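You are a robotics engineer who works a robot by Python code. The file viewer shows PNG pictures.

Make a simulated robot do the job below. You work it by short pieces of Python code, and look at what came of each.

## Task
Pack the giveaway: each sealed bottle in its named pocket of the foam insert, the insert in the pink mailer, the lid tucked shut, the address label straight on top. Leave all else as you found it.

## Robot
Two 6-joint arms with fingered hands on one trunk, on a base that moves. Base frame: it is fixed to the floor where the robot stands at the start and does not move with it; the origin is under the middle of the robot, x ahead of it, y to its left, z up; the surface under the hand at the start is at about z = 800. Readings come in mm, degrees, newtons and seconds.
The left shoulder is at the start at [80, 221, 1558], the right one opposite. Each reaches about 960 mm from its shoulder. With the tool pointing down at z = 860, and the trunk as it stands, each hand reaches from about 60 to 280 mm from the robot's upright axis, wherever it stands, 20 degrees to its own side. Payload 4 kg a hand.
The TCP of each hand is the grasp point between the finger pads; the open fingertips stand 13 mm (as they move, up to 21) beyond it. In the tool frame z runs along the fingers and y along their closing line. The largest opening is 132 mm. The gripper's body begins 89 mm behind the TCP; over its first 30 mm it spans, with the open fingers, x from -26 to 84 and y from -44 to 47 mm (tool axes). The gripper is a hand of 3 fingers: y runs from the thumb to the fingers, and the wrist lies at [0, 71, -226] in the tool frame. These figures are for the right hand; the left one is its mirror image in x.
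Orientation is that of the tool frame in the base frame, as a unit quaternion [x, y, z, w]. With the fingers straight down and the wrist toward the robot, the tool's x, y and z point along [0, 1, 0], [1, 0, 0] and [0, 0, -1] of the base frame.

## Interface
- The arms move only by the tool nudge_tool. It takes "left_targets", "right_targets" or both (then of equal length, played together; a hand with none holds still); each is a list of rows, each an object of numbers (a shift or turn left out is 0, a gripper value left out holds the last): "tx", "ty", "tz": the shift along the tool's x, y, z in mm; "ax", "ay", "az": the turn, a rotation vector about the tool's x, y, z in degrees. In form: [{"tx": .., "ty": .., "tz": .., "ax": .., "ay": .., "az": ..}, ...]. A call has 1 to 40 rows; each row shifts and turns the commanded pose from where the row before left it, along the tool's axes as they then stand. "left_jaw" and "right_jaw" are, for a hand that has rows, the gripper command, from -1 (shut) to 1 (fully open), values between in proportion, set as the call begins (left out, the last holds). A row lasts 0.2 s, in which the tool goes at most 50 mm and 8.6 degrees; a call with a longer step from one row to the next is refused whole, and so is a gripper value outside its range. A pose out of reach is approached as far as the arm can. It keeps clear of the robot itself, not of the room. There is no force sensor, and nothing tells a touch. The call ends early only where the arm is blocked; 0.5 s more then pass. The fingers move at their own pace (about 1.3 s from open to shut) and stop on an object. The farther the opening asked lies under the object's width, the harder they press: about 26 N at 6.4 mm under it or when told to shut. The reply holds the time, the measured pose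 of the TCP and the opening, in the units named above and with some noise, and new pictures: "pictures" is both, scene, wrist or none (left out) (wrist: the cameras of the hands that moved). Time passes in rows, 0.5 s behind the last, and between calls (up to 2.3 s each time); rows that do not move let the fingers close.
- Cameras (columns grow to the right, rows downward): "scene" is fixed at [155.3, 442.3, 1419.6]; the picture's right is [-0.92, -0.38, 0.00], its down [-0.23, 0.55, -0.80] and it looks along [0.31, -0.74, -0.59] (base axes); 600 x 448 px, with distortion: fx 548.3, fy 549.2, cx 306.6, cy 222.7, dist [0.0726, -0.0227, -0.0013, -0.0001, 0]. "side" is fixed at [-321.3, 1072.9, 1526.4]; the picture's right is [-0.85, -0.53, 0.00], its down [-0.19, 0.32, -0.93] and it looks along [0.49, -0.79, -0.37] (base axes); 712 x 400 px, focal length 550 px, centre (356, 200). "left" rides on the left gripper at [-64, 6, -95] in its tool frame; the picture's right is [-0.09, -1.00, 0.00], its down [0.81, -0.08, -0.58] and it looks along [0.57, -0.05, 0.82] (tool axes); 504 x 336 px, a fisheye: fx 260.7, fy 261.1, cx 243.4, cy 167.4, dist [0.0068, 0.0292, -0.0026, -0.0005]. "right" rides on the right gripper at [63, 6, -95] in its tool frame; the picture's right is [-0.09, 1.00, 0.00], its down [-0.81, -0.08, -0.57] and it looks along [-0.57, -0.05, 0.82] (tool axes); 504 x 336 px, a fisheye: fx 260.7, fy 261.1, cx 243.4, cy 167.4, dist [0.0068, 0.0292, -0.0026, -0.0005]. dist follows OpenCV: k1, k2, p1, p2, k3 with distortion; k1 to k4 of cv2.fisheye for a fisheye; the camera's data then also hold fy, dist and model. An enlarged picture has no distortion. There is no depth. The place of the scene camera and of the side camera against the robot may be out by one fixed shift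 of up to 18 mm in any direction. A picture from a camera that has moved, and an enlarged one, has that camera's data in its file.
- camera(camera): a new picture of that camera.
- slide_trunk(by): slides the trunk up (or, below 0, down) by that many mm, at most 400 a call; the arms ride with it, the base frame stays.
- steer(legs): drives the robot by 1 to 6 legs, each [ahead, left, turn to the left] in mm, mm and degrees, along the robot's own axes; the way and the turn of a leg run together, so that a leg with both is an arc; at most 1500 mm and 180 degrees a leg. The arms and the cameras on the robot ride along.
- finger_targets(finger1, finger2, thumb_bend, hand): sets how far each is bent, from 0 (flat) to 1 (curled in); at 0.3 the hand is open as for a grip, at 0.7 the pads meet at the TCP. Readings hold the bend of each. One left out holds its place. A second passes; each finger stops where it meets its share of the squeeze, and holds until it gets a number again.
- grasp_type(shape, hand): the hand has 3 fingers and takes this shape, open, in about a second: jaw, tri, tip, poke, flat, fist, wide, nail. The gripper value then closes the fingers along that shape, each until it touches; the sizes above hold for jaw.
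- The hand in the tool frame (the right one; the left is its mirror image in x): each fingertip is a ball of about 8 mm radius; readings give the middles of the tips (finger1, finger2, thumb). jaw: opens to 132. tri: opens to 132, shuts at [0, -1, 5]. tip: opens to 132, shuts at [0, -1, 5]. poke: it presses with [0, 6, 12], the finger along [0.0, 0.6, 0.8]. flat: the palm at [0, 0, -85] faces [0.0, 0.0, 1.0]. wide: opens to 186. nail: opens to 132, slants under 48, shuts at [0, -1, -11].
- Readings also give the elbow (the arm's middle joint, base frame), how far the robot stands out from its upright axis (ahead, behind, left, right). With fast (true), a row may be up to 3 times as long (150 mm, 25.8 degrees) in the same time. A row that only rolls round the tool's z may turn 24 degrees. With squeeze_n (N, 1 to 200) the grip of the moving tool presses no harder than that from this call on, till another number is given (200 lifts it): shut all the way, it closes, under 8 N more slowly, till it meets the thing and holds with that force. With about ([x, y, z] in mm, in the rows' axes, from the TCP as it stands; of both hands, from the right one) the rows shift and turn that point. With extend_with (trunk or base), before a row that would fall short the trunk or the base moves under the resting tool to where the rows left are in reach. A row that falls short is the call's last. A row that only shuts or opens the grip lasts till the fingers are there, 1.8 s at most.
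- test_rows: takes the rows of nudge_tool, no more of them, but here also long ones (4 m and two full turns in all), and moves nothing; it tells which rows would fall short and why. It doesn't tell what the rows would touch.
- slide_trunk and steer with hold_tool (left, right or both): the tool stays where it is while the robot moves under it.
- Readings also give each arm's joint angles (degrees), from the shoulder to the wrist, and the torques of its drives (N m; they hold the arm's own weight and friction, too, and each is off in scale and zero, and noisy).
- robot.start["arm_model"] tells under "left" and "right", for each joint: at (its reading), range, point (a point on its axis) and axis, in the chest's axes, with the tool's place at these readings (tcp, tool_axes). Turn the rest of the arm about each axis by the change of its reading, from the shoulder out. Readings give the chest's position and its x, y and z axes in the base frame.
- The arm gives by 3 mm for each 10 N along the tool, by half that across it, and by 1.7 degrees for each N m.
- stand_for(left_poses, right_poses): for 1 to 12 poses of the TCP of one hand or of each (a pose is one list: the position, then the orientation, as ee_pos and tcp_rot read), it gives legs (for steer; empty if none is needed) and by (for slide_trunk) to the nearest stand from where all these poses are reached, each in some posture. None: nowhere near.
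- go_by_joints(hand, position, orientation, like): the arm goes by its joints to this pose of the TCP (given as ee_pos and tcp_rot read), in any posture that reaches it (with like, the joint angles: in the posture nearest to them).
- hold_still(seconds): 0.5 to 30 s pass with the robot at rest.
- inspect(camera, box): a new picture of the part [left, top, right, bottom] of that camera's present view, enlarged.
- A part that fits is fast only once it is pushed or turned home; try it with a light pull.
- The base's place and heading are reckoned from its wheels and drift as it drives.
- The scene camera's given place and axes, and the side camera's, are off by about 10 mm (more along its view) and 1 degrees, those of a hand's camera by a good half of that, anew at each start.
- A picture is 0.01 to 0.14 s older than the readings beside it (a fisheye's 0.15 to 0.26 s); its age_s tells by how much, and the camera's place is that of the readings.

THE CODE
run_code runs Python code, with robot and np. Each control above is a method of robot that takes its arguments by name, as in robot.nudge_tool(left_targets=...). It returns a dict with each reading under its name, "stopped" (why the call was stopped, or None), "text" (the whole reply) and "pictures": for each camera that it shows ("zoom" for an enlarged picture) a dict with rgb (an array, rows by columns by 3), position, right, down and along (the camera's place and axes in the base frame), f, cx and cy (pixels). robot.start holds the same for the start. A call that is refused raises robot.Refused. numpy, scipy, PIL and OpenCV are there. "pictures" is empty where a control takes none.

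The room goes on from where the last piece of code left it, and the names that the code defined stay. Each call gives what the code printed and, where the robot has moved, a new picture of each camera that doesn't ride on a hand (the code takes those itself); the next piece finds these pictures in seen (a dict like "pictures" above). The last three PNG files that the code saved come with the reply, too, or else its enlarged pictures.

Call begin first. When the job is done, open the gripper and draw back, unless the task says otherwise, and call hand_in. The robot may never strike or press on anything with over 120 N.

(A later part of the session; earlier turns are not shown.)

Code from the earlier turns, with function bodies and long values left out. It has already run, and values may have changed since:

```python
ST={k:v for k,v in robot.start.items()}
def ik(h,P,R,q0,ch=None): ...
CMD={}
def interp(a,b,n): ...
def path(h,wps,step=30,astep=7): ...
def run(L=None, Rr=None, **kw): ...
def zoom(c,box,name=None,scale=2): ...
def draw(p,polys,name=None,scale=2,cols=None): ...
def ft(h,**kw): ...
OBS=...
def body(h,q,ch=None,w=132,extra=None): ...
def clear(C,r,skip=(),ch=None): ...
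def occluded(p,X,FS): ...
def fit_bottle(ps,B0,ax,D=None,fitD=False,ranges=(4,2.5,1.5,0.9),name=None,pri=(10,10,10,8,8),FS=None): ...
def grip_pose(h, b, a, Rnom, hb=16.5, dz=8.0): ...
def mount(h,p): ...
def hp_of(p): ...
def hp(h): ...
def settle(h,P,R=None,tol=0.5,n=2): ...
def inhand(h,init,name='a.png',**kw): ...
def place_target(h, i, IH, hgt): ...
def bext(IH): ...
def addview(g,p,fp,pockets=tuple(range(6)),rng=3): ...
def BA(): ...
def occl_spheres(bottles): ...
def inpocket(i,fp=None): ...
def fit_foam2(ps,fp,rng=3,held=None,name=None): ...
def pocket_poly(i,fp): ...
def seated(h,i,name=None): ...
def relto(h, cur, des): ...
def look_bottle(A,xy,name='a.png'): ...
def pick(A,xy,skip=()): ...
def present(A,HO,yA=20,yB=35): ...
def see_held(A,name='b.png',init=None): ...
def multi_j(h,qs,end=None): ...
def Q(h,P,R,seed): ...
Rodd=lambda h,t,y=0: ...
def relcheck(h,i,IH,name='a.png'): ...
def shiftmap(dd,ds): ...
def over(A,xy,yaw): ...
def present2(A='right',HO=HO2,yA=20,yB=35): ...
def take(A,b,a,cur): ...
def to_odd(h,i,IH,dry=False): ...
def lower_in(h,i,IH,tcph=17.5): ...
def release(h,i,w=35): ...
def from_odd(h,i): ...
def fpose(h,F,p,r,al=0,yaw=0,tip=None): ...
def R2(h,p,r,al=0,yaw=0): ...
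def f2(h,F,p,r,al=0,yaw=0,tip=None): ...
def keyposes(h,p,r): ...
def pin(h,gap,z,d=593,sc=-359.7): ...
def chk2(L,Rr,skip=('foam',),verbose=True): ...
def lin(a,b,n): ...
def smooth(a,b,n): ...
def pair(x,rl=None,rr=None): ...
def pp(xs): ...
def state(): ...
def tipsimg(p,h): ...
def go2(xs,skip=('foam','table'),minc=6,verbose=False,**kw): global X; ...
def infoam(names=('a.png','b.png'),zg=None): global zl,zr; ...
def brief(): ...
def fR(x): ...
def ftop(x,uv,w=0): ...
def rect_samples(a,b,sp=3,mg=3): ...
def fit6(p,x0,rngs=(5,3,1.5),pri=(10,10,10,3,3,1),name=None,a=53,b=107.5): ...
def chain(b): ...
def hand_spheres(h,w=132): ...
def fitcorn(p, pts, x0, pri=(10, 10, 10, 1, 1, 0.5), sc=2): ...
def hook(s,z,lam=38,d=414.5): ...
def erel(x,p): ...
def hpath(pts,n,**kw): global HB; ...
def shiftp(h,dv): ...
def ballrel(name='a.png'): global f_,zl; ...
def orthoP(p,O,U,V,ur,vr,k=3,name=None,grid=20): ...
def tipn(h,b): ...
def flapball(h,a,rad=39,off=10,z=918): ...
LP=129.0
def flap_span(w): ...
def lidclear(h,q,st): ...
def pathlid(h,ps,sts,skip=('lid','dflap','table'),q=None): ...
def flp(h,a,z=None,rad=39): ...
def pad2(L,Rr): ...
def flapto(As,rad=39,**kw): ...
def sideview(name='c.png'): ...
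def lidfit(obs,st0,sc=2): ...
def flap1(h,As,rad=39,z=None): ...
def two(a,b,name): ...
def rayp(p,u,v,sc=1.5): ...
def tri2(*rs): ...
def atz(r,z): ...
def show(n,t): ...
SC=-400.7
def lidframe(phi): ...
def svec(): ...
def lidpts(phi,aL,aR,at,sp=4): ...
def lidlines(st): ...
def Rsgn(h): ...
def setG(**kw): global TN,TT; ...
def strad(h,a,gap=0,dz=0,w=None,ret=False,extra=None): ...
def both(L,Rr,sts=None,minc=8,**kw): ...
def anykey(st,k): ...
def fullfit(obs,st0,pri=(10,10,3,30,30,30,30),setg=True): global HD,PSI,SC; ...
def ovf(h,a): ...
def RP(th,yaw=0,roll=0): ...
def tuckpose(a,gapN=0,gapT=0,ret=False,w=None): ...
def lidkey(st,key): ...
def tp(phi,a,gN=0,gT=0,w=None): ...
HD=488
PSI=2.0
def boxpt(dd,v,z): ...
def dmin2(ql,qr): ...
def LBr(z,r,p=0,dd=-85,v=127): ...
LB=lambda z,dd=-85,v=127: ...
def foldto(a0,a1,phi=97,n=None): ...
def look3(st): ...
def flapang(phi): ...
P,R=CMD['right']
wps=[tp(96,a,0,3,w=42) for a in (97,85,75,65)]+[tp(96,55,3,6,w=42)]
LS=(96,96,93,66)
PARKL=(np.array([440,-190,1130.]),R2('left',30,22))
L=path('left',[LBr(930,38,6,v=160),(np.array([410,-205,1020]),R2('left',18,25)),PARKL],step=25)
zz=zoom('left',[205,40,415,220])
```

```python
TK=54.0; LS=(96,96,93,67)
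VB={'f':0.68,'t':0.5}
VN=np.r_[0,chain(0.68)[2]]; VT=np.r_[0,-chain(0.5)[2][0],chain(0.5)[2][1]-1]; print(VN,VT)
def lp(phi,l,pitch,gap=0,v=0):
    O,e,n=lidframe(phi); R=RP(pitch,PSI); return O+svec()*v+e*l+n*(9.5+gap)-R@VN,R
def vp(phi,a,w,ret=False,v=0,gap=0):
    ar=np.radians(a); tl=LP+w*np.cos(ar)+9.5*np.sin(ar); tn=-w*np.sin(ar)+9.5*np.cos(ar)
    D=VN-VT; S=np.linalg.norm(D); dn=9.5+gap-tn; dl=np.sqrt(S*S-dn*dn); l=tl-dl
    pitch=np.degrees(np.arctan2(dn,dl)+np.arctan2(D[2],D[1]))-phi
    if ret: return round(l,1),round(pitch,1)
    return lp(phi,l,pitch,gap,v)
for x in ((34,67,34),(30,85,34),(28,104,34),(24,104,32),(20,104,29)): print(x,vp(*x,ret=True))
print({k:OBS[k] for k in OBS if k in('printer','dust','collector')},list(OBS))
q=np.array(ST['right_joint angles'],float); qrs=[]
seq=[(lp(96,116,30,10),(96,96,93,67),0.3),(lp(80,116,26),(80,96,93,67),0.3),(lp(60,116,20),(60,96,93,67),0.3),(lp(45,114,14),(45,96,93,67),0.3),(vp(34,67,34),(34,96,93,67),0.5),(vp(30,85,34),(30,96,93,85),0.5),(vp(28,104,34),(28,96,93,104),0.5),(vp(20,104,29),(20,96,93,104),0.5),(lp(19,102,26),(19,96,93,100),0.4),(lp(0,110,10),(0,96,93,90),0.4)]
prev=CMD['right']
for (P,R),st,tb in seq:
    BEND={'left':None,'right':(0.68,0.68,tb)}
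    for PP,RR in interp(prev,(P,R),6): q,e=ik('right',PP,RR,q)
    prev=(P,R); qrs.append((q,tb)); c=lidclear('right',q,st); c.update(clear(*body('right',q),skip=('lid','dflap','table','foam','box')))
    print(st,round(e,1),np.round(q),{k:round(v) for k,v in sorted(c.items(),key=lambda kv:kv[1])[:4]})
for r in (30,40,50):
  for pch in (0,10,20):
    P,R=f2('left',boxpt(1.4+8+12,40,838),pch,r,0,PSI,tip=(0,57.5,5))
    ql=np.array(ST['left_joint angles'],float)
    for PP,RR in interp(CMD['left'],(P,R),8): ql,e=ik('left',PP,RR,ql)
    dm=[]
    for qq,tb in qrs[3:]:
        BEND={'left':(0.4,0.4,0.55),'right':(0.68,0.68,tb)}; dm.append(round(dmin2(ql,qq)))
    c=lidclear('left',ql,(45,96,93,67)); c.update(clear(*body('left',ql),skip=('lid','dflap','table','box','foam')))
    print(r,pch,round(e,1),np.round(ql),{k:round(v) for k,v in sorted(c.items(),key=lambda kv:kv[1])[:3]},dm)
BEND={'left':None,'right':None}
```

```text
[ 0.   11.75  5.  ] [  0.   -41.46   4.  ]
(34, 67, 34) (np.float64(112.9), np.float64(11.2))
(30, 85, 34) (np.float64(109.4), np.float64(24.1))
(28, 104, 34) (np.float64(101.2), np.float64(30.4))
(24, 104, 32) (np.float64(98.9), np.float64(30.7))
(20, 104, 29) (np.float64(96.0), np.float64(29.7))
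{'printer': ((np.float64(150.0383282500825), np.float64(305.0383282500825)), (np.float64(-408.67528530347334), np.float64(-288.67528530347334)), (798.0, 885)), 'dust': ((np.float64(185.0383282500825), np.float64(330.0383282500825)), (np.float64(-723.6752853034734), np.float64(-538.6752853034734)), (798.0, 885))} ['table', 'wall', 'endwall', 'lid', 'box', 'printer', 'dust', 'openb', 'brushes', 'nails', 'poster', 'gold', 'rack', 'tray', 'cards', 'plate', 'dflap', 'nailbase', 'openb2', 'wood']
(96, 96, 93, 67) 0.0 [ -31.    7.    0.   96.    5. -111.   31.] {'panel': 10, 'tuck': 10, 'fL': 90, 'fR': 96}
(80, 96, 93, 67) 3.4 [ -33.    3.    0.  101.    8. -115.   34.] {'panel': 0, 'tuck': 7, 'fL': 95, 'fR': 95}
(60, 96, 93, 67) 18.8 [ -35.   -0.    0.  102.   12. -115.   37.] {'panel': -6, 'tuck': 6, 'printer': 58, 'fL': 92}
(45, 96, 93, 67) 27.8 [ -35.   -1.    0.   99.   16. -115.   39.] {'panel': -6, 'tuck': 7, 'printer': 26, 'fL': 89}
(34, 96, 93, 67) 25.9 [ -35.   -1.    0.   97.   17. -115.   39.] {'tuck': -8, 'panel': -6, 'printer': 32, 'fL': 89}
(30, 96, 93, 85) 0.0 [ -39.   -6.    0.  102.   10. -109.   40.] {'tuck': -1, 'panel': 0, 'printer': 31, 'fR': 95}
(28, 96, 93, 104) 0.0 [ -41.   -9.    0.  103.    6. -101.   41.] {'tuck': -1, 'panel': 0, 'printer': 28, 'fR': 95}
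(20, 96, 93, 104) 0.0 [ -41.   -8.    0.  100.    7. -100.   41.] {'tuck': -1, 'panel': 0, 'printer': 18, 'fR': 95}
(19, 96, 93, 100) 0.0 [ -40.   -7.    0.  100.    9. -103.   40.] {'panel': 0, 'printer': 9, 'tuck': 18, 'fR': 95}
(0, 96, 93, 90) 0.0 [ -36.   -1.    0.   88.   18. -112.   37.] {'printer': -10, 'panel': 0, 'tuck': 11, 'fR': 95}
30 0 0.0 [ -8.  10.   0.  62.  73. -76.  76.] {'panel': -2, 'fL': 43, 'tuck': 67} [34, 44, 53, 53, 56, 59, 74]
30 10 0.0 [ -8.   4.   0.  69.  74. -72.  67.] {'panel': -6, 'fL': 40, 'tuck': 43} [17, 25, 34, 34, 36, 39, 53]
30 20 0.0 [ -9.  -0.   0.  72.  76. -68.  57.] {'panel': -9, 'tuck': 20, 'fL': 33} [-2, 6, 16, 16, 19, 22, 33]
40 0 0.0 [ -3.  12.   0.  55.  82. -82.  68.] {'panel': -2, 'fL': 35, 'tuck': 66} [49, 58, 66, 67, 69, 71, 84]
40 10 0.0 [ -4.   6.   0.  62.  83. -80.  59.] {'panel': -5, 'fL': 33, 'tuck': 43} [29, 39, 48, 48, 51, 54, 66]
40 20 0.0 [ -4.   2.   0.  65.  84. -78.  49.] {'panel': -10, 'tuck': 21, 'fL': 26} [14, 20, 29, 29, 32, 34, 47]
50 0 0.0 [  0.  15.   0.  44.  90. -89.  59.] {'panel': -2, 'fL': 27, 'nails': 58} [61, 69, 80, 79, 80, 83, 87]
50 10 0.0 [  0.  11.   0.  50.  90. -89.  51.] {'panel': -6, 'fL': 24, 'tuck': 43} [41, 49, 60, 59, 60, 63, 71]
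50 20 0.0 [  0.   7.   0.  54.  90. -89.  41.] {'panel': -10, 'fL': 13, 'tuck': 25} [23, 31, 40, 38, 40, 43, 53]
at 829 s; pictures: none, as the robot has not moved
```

```python
VV=-25
P,R=CMD['right']
both(None,path('right',[(P+np.array([-10,0,10]),R),(P+np.array([-70,0,25]),R)],step=15),sts=LS,skip=('box','foam'))
ft('right',finger1=0.68,finger2=0.68,thumb_bend=0.3)
P1,R1=lp(96,116,34,10,VV)
Rr=path('right',[(np.array([440,-410,1085.]),RP(70,PSI)),(np.array([495,-420,1075.]),RP(50,PSI)),(P1+np.array([5,0,45]),RP(42,PSI)),(P1,R1)],step=20)
both(None,Rr,sts=LS,skip=('box','foam'),dry=True)
```

```text
right ik 0.0 q [-68. -22.   0. 108. -52. -69.  79.] {'tuck': (6, 0), 'panel': (15, 0), 'fL': (100, 0), 'fR': (103, 0), 'box': (105, 0), 'printer': (108, 2)}
{'finger1': 0.68, 'finger2': 0.68, 'thumb_bend': 0.3} [0.68, 0.68, 0.3] [[12.6, 11.1, 6.0], [-11.3, 11.8, 5.4], [-0.4, -75.3, 4.4]]
right ik 0.0 q [ -29.    3.    0.  100.    3. -108.   29.] {'tuck': (-4, 6), 'panel': (10, 13), 'box': (56, 13), 'fR': (72, 13), 'fL': (100, 13), 'printer': (121, 0)}
dry ok 121 50
at 834 s; pictures: scene, side
```

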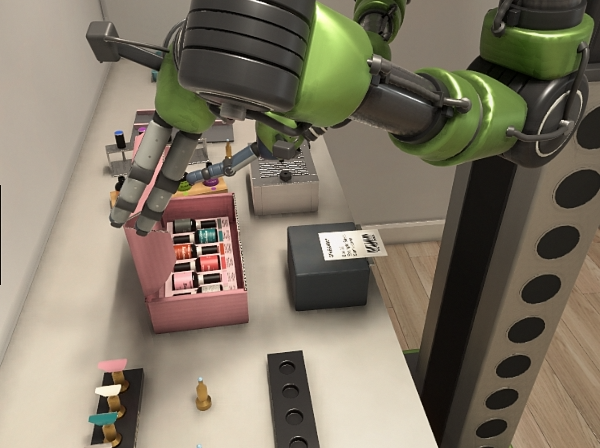

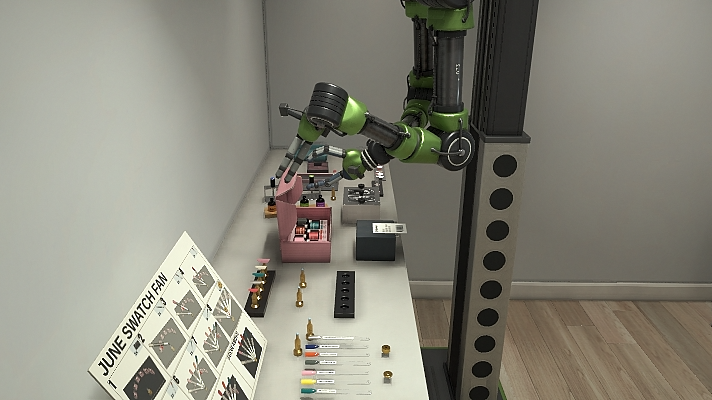

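```python
Rr=path('right',[(np.array([420,-410,1052.]),RP(65,PSI)),(np.array([465,-420,1042.]),RP(48,PSI)),(P1+np.array([-5,0,42]),RP(40,PSI)),(P1+np.array([2,0,20]),RP(36,PSI)),(P1,R1)],step=15)
q=np.array(ST['right_joint angles'],float); out=[]
for P,R in Rr:
    q,e=ik('right',P,R,q); out.append((round(e),round(min(lidclear('right',q,LS).values()))))
print(out)
if min(o[1] for o in out)>=6:
    both(None,Rr,sts=LS,skip=('box','foam')); state()
    zz=zoom('left',[205,40,415,220]); draw(zz,lidlines(LS)+[[anykey(LS,k) for k in ('BL','FL','FR','BR')]],'a.png')
```

```text
[(0, 48), (0, 49), (0, 46), (0, 44), (0, 36), (0, 30), (0, 27), (0, 28), (0, 26), (0, 25), (0, 23), (0, 17), (0, 14), (0, 11), (0, 9), (0, 10)]
right ik 0.0 q [ -29.    3.    0.  100.    3. -108.   29.] {'panel': (9, 14), 'tuck': (10, 14), 'box': (56, 15), 'fR': (72, 14), 'fL': (100, 15), 'printer': (112, 0)}
left [0.3, 0.3, 0.19] [[466.8, -123.3, 1110.3], [446.5, -123.7, 1097.2], [424.8, -267.8, 1160.0]] tq [-1.15, 4.65, 0.12, 7.09, 0.8, 0.44, -0.15]
right [0.68, 0.68, 0.3] [[522.7, -409.3, 972.5], [523.6, -433.2, 973.4], [450.5, -424.0, 925.6]] tq [0.82, 9.93, 0.54, 7.52, -0.15, 0.21, -0.12]
at 838 s; pictures: scene, side, a.png
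```

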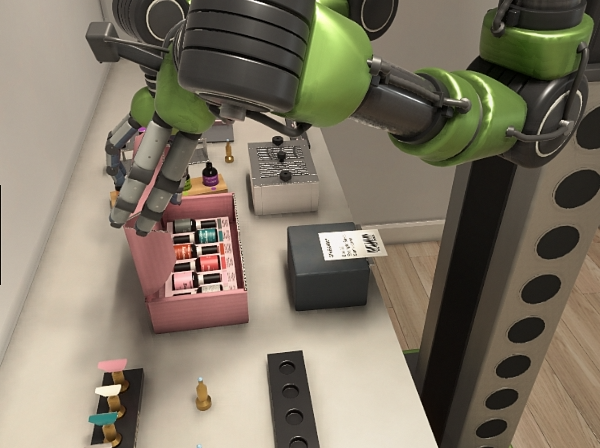

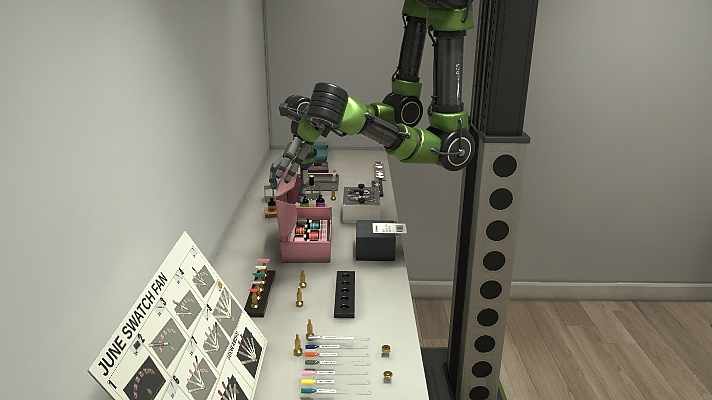

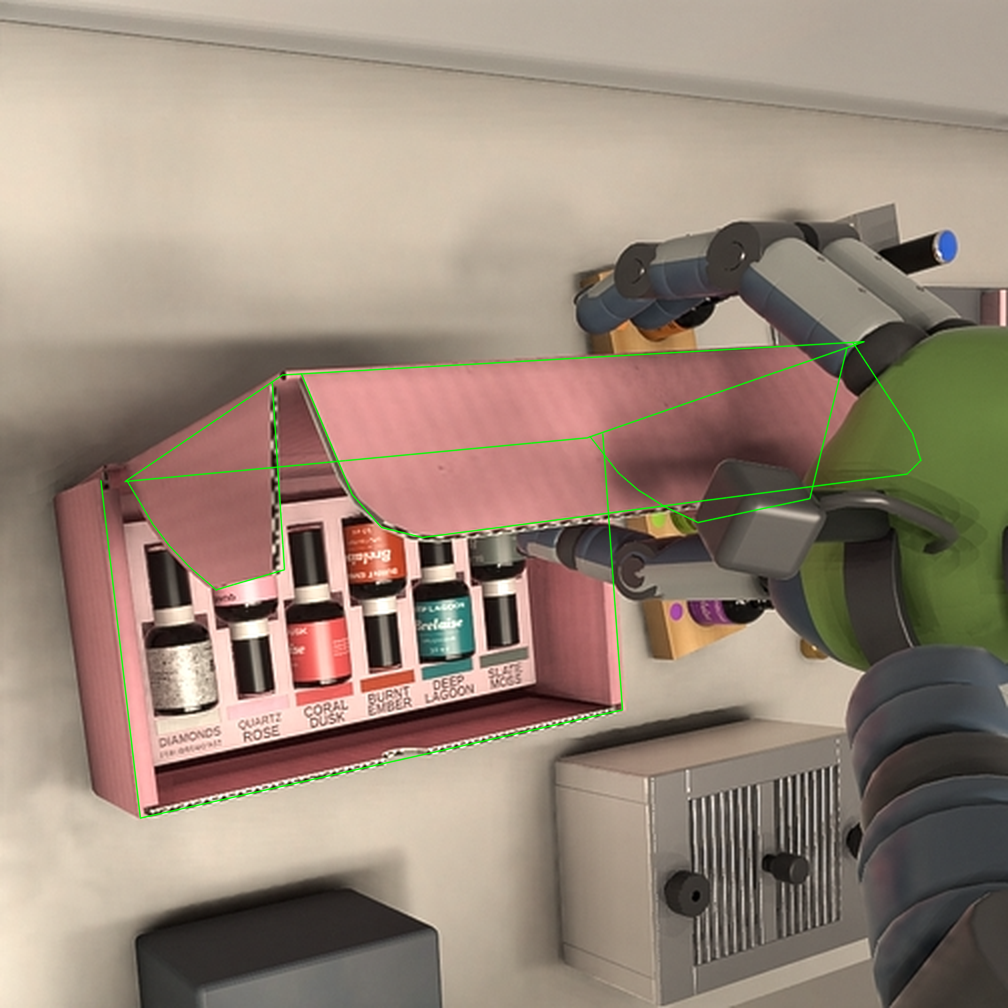

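```python
def look4(st):
    global zz
    zz=zoom('left',[205,40,415,220]); draw(zz,lidlines(st)+[[anykey(st,k) for k in ('BL','FL','FR','BR')]],'a.png')
    zs=sideview(None); draw(zs,lidlines(st)+[[anykey(st,k) for k in ('BL','FL','FR','BR')]],'b.png')
wps=[lp(96,116,34,1,VV)]+[lp(ph,116-(96-ph)*0.1,34-(96-ph)*0.15,0,VV) for ph in (90,85,80,75,70)]
both(None,path('right',wps,step=6),skip=('box','foam')); state()
look4((70,96,93,67))
```

```text
left [0.3, 0.3, 0.19] [[466.9, -123.5, 1110.3], [446.6, -123.8, 1097.2], [424.8, -267.9, 1160.0]] tq [-1.1, 4.91, 0.23, 6.87, 0.79, 0.44, -0.08]
right [0.67, 0.67, 0.3] [[462.3, -413.7, 966.1], [463.5, -437.5, 969.7], [385.8, -427.6, 926.2]] tq [0.75, 7.45, 0.13, 6.94, 0.13, -0.09, -0.16]
at 842 s; pictures: scene, side, a.png, b.png
```

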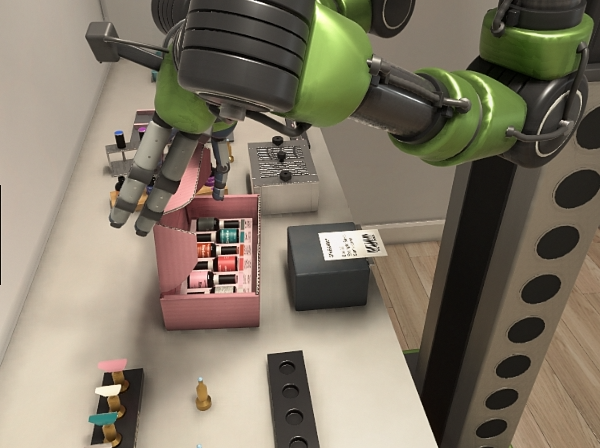

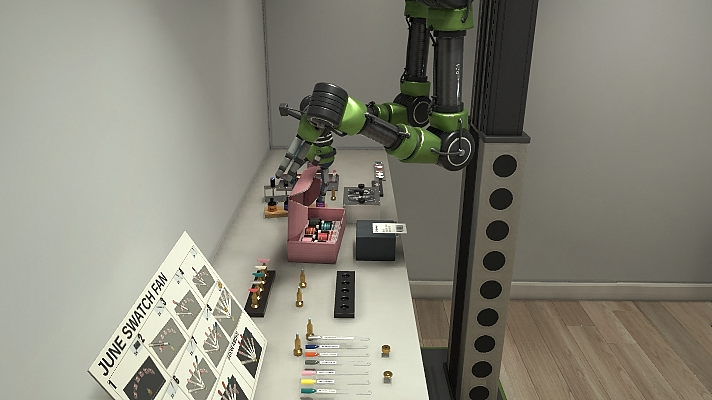

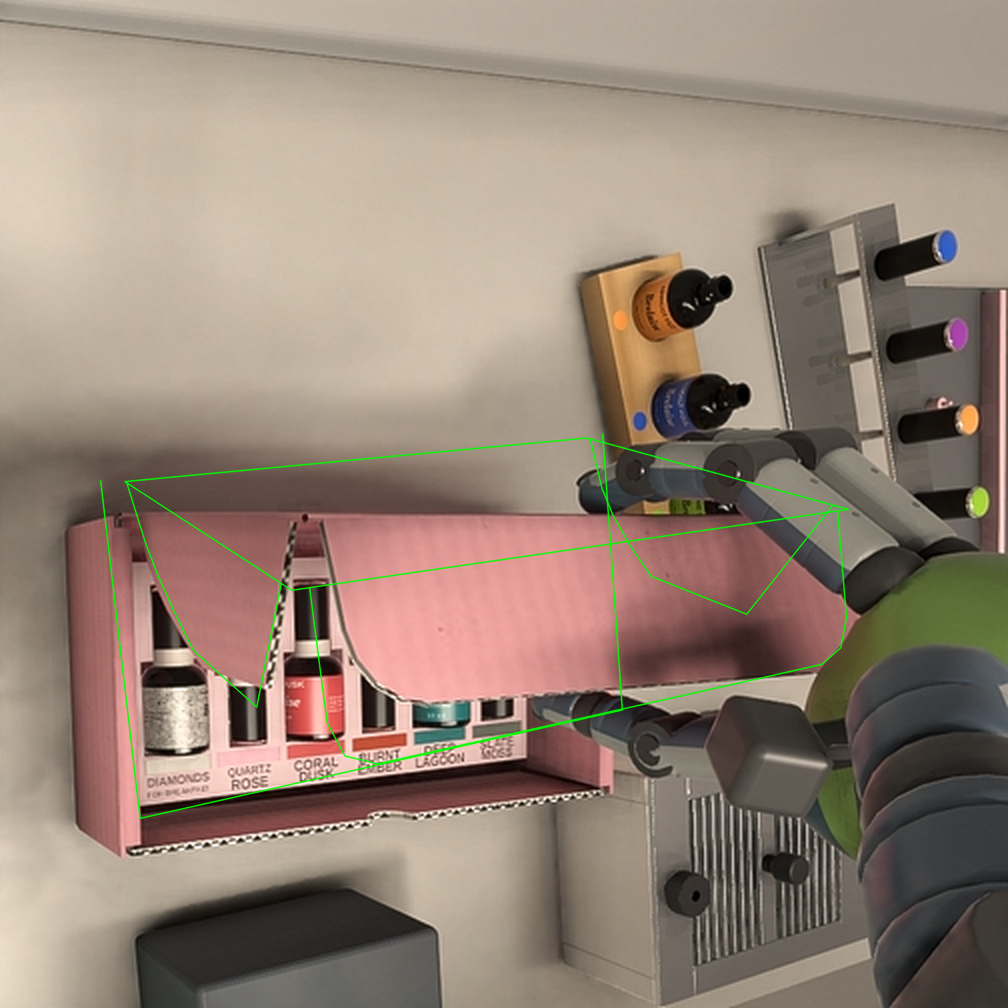

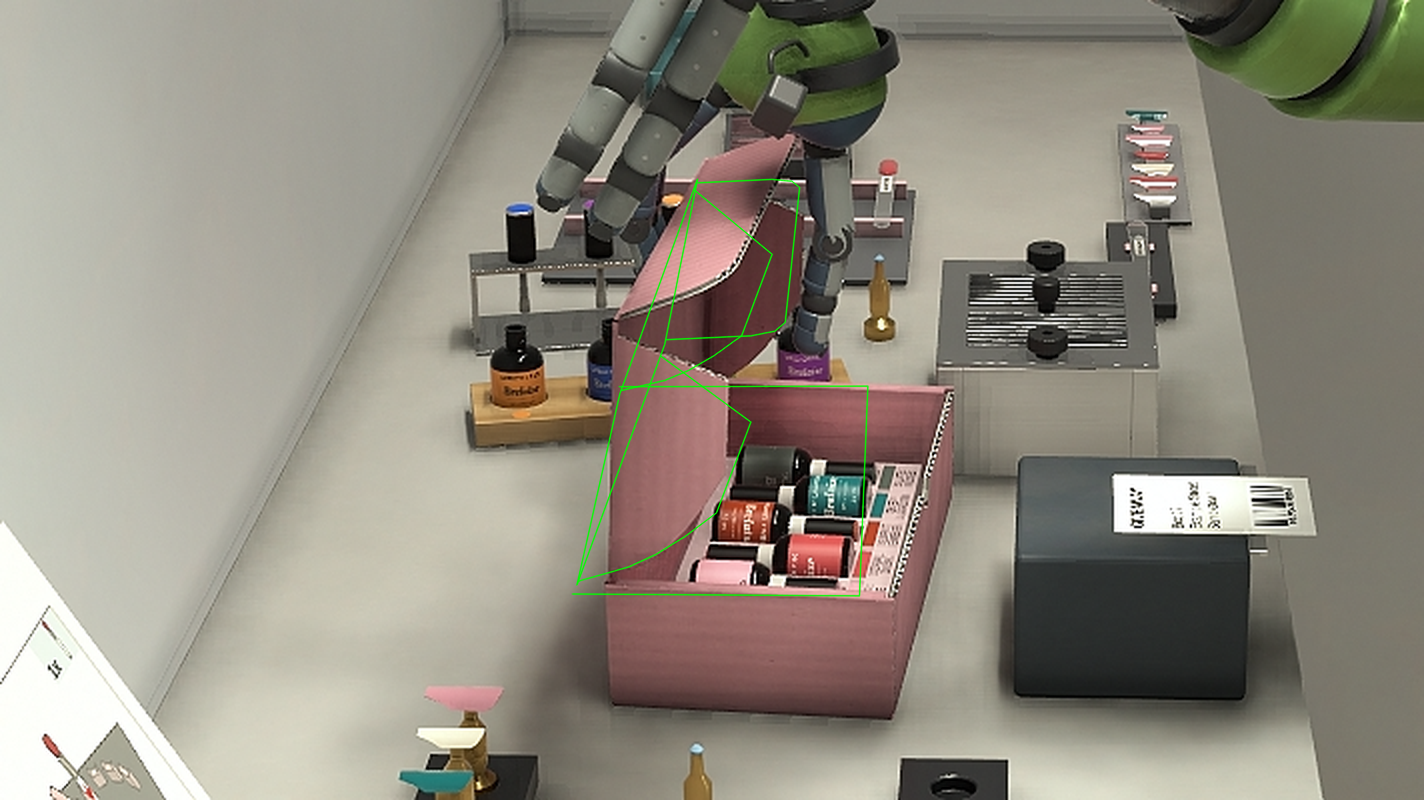

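```python
LS1=fullfit([(zz,'nubL',(305,518),2),(zz,'FL',(125,856),2),(zz,'FR',(611,793),2),(zz,'BL',(113,516),2),(zz,'tedgeL',(420,701),2)],(85,96,93,67),pri=(40,40,15,30,3,3,3))
P,R=CMD['right']
both(None,path('right',[(P+np.array([12,0,3]),R),(P+np.array([27,0,5]),R)],step=6),skip=('box','foam')); state()
look4((95,96,93,67))
```

```text
HD,SC,PSI [ 463.4 -401.9   -4.4] phi,aL,aR,at [85.9 96.  93.  63.7] res [[0.6, -0.1], [-0.9, 0.1], [-0.1, -0.6], [0.9, 0.6], [-0.8, -0.1]]
left [0.3, 0.3, 0.19] [[466.8, -123.4, 1110.2], [446.5, -123.8, 1097.1], [424.7, -267.9, 1159.9]] tq [-0.93, 4.56, 0.32, 7.1, 0.77, 0.43, -0.11]
right [0.68, 0.69, 0.3] [[487.4, -412.1, 971.9], [487.9, -436.8, 973.9], [412.5, -426.1, 930.9]] tq [0.86, 9.26, 0.38, 7.87, -0.15, 0.25, -0.11]
at 844 s; pictures: scene, side, a.png, b.png
```

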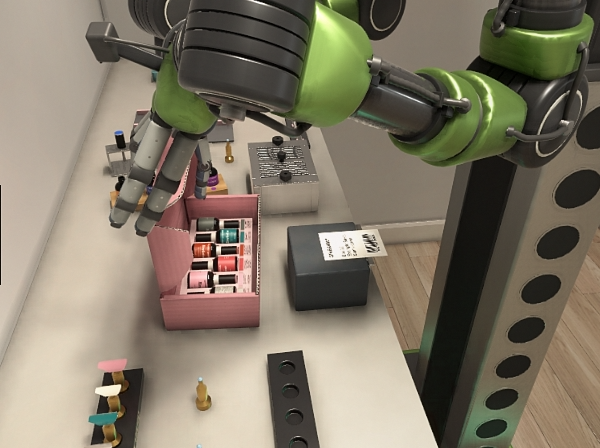

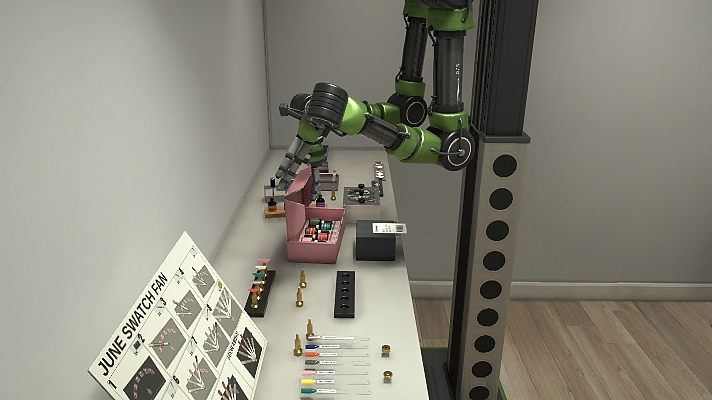

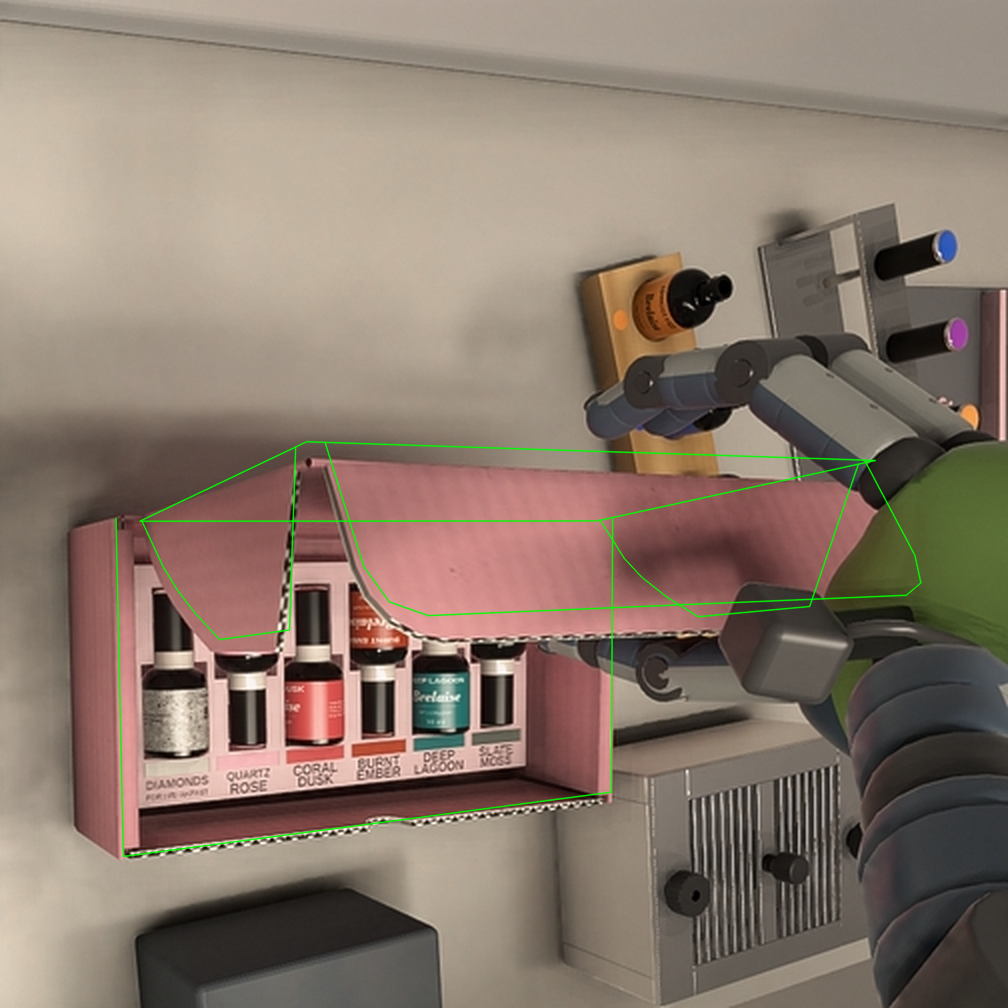

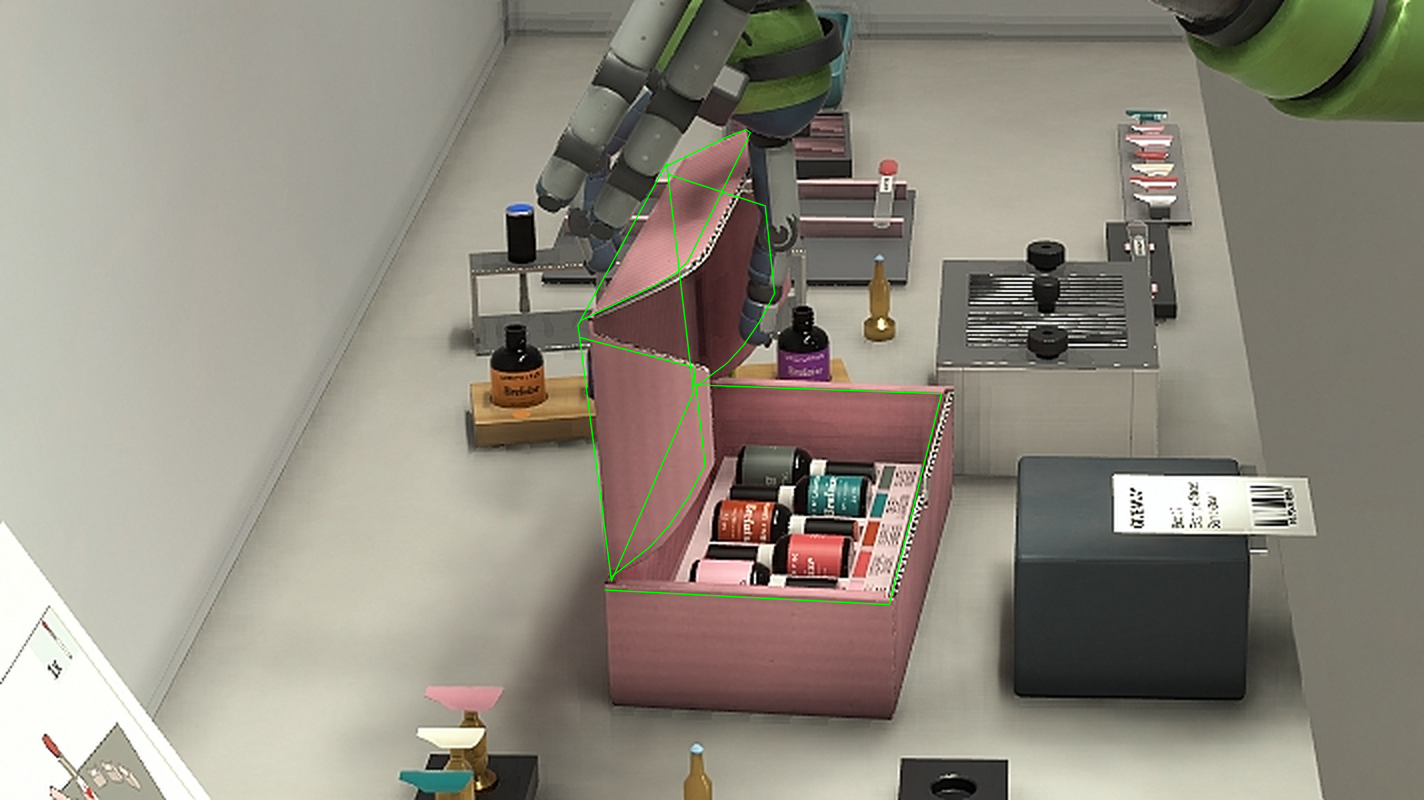

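```python
LS=fullfit([(zz,'nubL',(310,462),2),(zz,'FL',(125,858),2),(zz,'FR',(611,797),2),(zz,'BL',(115,518),2),(zz,'tedgeL',(432,638),2)],(92,96,93,67),pri=(40,40,15,30,3,3,3))
TT=np.array([0,-75.,4])
def thp(X,pitch=35,yaw=0): R=RP(pitch,yaw); return np.array(X,float)-R@TT,R
X0=boxpt(-132.3-8-6,-85,840); print(X0)
P,R=CMD['right']
Rr=path('right',[(P+np.array([0,0,30]),RP(34,0)),(P+np.array([-25,-5,62]),RP(38,0)),(P+np.array([-90,-35,62]),RP(38,0)),thp(X0+[-8,0,100],36),thp(X0+[-4,0,40]),thp(X0)],step=20)
q=np.array(ST['right_joint angles'],float); out=[]
for P,R in Rr:
    q,e=ik('right',P,R,q); out.append((round(e),round(min(lidclear('right',q,LS).values()))))
print(out)
if min(o[1] for o in out)>=6:
    both(None,Rr,sts=tuple(LS),skip=('box','foam')); state(); look4(tuple(LS))
```

```text
HD,SC,PSI [ 461.8 -402.6   -4.7] phi,aL,aR,at [92.9 96.  93.  65.3] res [[-0.0, 0.0], [-0.7, -0.0], [-0.0, -0.4], [1.1, 0.5], [-0.5, -0.1]]
[ 309.01 -475.34  840.  ]
[(0, 7), (0, 8), (0, 14), (0, 17), (0, 21), (0, 24), (0, 17), (0, 14), (0, 20), (0, 17), (0, 19), (0, 26), (0, 27), (0, 26), (0, 26), (0, 24), (0, 23), (0, 21), (0, 21)]
right ik 0.0 q [-35. -20.   0. 107.   3. -91.  35.] {'tuck': (7, 0), 'panel': (11, 0), 'box': (14, 18), 'fR': (21, 18), 'dust': (53, 18), 'printer': (56, 18)}
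left [0.3, 0.3, 0.19] [[466.7, -123.7, 1110.4], [446.4, -124.1, 1097.3], [424.6, -268.2, 1160.1]] tq [-0.98, 4.51, 0.14, 7.03, 0.75, 0.44, -0.08]
right [0.68, 0.69, 0.3] [[379.6, -463.2, 888.1], [379.3, -487.9, 889.8], [308.1, -474.8, 840.8]] tq [1.06, 2.99, 0.47, 7.65, -0.15, 0.22, -0.1]
at 849 s; pictures: scene, side, a.png, b.png
```

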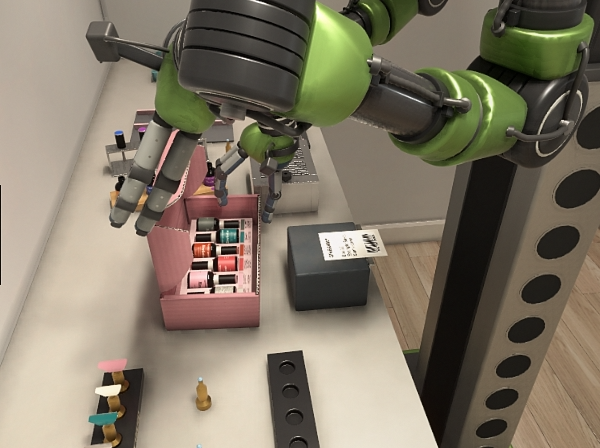

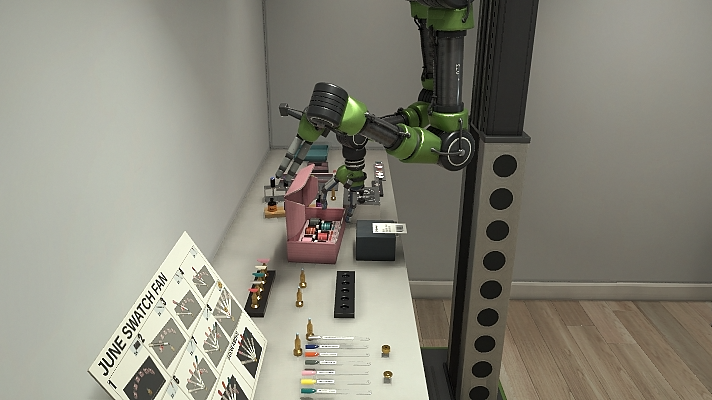

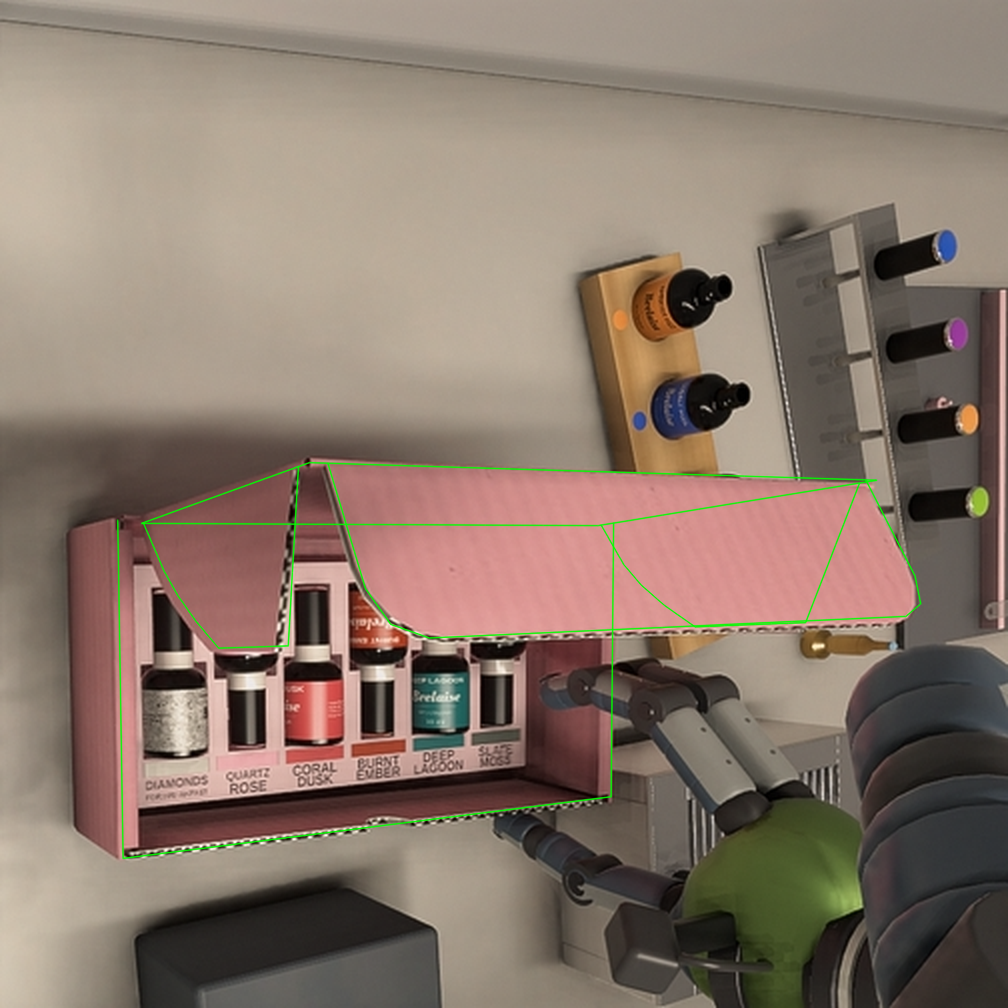

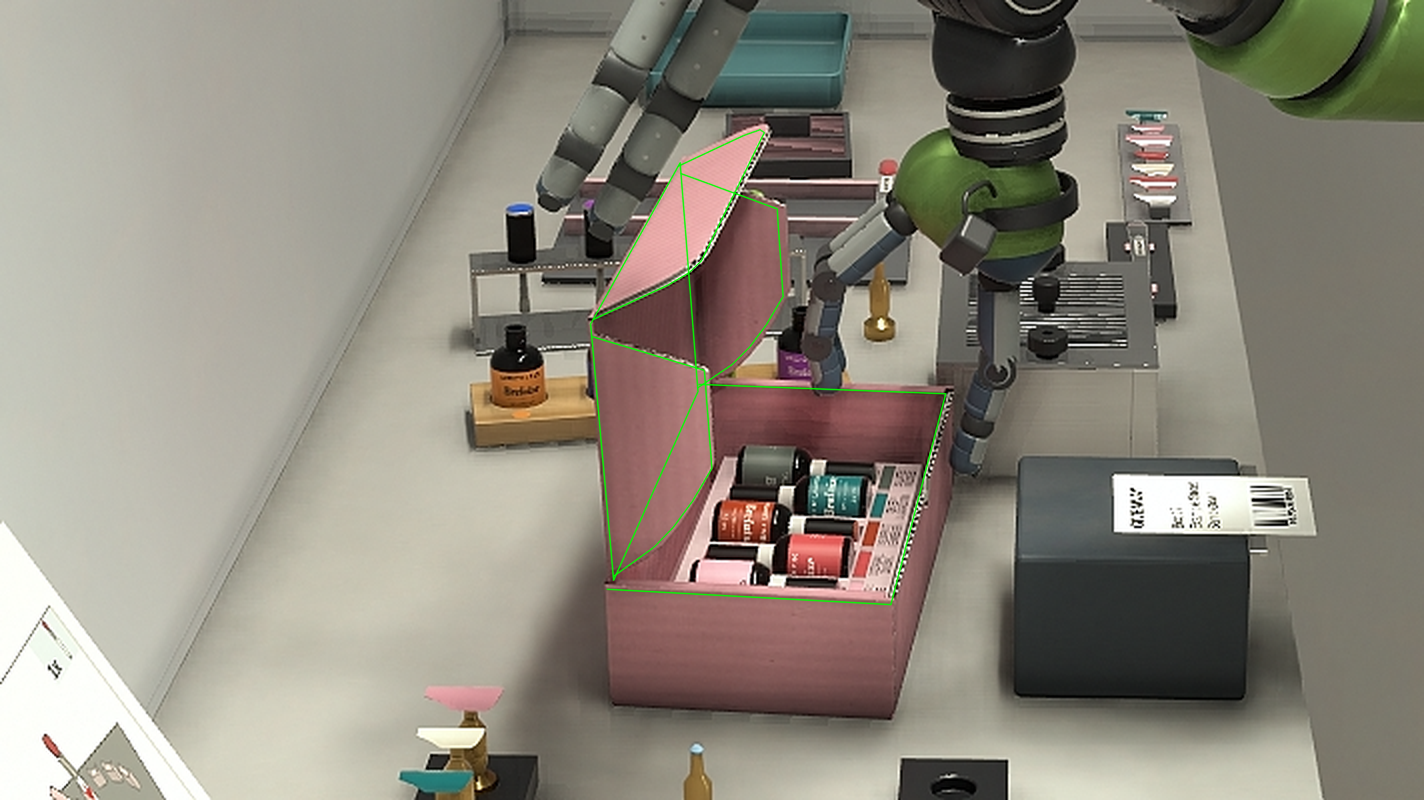

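```python
both(None,path('right',[thp(X0+[26,-2,0])],step=4),skip=('box','foam')); state()
_sv=(HD,SC,PSI); HD,SC,PSI=486,-404,0; look4(tuple(LS)); HD,SC,PSI=_sv
```

```text
left [0.3, 0.3, 0.19] [[466.6, -123.7, 1110.4], [446.3, -124.0, 1097.3], [424.5, -268.1, 1160.1]] tq [-1.14, 4.53, 0.01, 7.13, 0.78, 0.43, -0.14]
right [0.68, 0.69, 0.3] [[405.4, -464.9, 887.4], [405.2, -489.6, 889.2], [335.6, -476.6, 840.0]] tq [0.93, 4.79, 0.48, 8.28, -0.39, 0.58, -0.2]
at 852 s; pictures: scene, side, a.png, b.png
```

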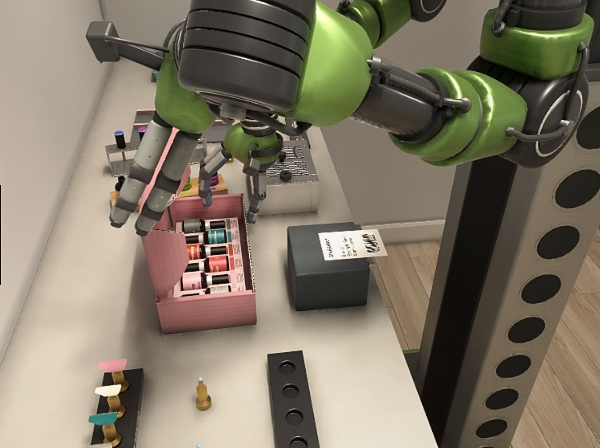

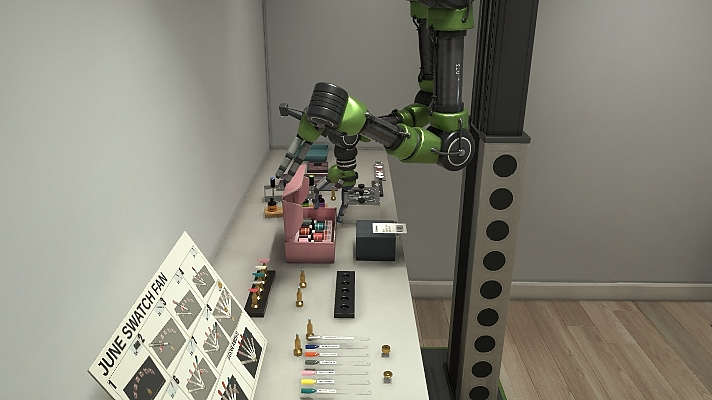

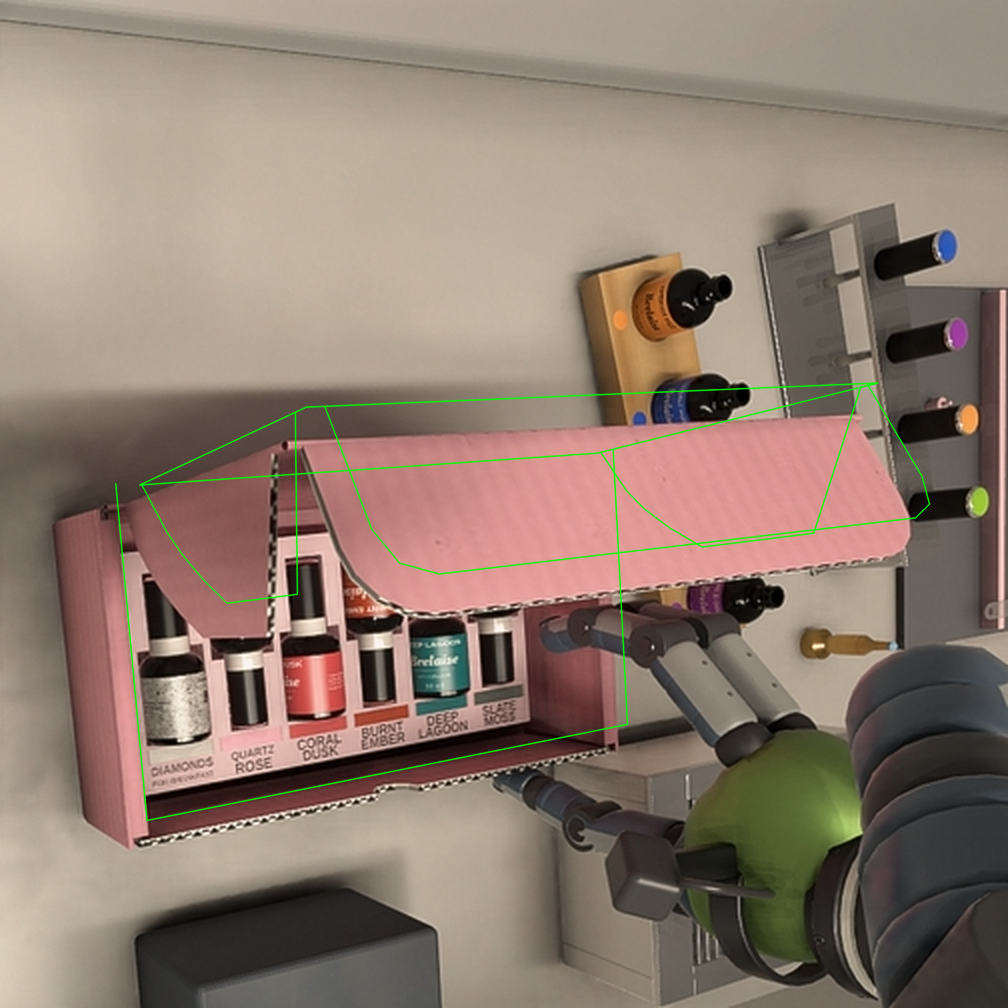

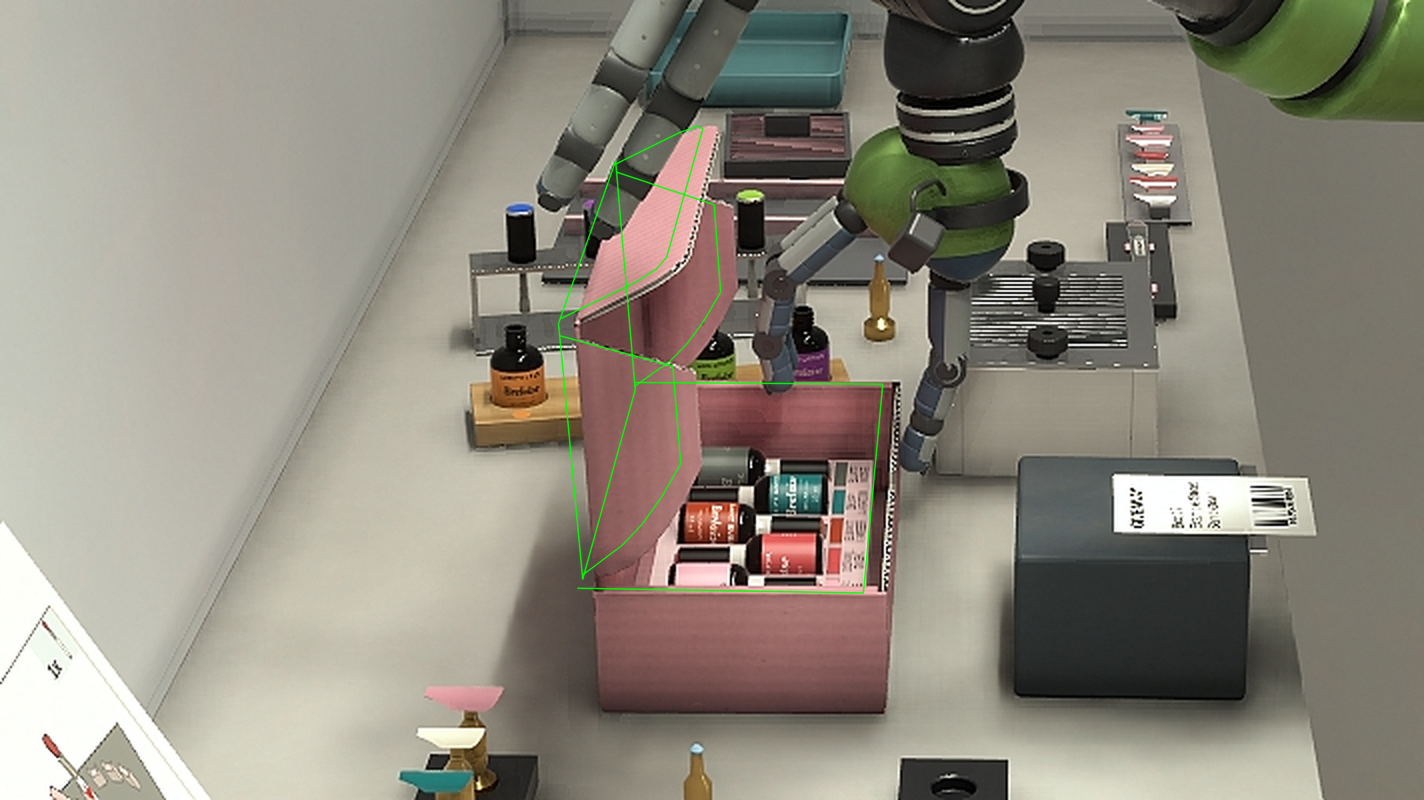

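```python
LS=fullfit([(zz,'nubL',(285,445),2),(zz,'nubR',(859,417),2),(zz,'FL',(135,848),2),(zz,'FR',(618,747),2),(zz,'BL',(99,509),2),(zz,'tedgeL',(420,614),2)],(93,96,93,66),pri=(40,40,15,30,3,3,3))
LS=tuple(LS)
def fp(phi,a,w=20,pitch=35,gap=0,v=-10):
    O,e,n=lidframe(phi); ar=np.radians(a); off=9.5+gap; R=RP(pitch,PSI)
    return O+svec()*v+e*(LP+w*np.cos(ar)+off*np.sin(ar))+n*(-w*np.sin(ar)+off*np.cos(ar))-R@VN,R
Pf,Rf=fp(LS[0],LS[3],pitch=42,gap=6)
Rr=path('right',[thp(X0+[14,-2,0]),thp(X0+[10,0,45]),thp(X0+[10,30,150],38),(Pf+np.array([-50,0,22]),Rf),(Pf+np.array([-5,0,18]),Rf),(Pf,Rf)],step=20)
q=np.array(ST['right_joint angles'],float); out=[]
for P,R in Rr:
    q,e=ik('right',P,R,q); out.append((round(e),round(min(lidclear('right',q,LS).values()))))
print(out)
if min(o[1] for o in out)>=5 and max(o[0] for o in out)<2:
    both(None,Rr,sts=LS,skip=('box','foam')); state(); look4(LS)
```

```text
HD,SC,PSI [ 475.8 -396.9   -0.1] phi,aL,aR,at [92.8 96.  93.  64.7] res [[0.3, 0.3], [1.2, -0.9], [-1.1, -0.2], [-0.5, -0.1], [0.7, 0.5], [-0.1, 0.2]]
[(0, 25), (0, 26), (0, 28), (0, 30), (0, 32), (0, 31), (0, 28), (0, 30), (0, 37), (0, 44), (0, 33), (0, 23), (0, 13), (0, 7), (0, 11), (0, 17), (0, 4)]
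at 852 s; pictures: none, as the robot has not moved
```

```python
both(None,Rr,sts=LS,skip=('box','foam')); state()
AC=lambda ph: float(np.interp(ph,[35,45,55,65,80,88,93],[80,82,86,89,87,78,66]))
PC=lambda ph: float(np.interp(ph,[35,93],[30,42]))
wps=[fp(ph,AC(ph),20,PC(ph)) for ph in (92.8,90,88,84,80,75)]
both(None,path('right',wps,step=5),skip=('box','foam')); state(); print(flapang(75),flapang(78))
look4((75,96,93,flapang(75)[0]))
```

```text
right ik 0.0 q [ -38.   -6.    0.  113.   -1. -106.   38.] {'box': (0, 0), 'tuck': (4, 16), 'panel': (16, 16), 'fR': (25, 0), 'dust': (51, 0), 'printer': (57, 4)}
left [0.3, 0.3, 0.19] [[467.0, -123.5, 1110.2], [446.7, -123.8, 1097.1], [424.9, -267.9, 1159.9]] tq [-0.93, 4.11, -0.16, 7.15, 0.83, 0.37, -0.18]
right [0.68, 0.69, 0.26] [[471.1, -395.9, 1008.0], [470.6, -420.6, 1009.9], [405.7, -407.7, 953.5]] tq [0.51, 7.21, 0.31, 7.96, -0.28, 0.25, -0.07]
left [0.3, 0.3, 0.19] [[466.9, -124.3, 1110.4], [446.6, -124.7, 1097.3], [424.8, -268.8, 1160.1]] tq [-1.4, 3.95, -0.06, 7.15, 0.76, 0.45, -0.16]
right [0.68, 0.66, 0.26] [[420.5, -395.7, 990.6], [422.8, -419.9, 993.5], [351.7, -407.4, 940.5]] tq [1.11, 4.07, 0.64, 5.23, 0.21, -0.13, -0.09]
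(np.float64(80.9), np.float64(19.9), 'thumb l,n', np.float64(109.9), np.float64(-99.0)) (np.float64(85.8), np.float64(26.3), 'thumb l,n', np.float64(104.6), np.float64(-104.6))
at 862 s; pictures: scene, side, a.png, b.png
```

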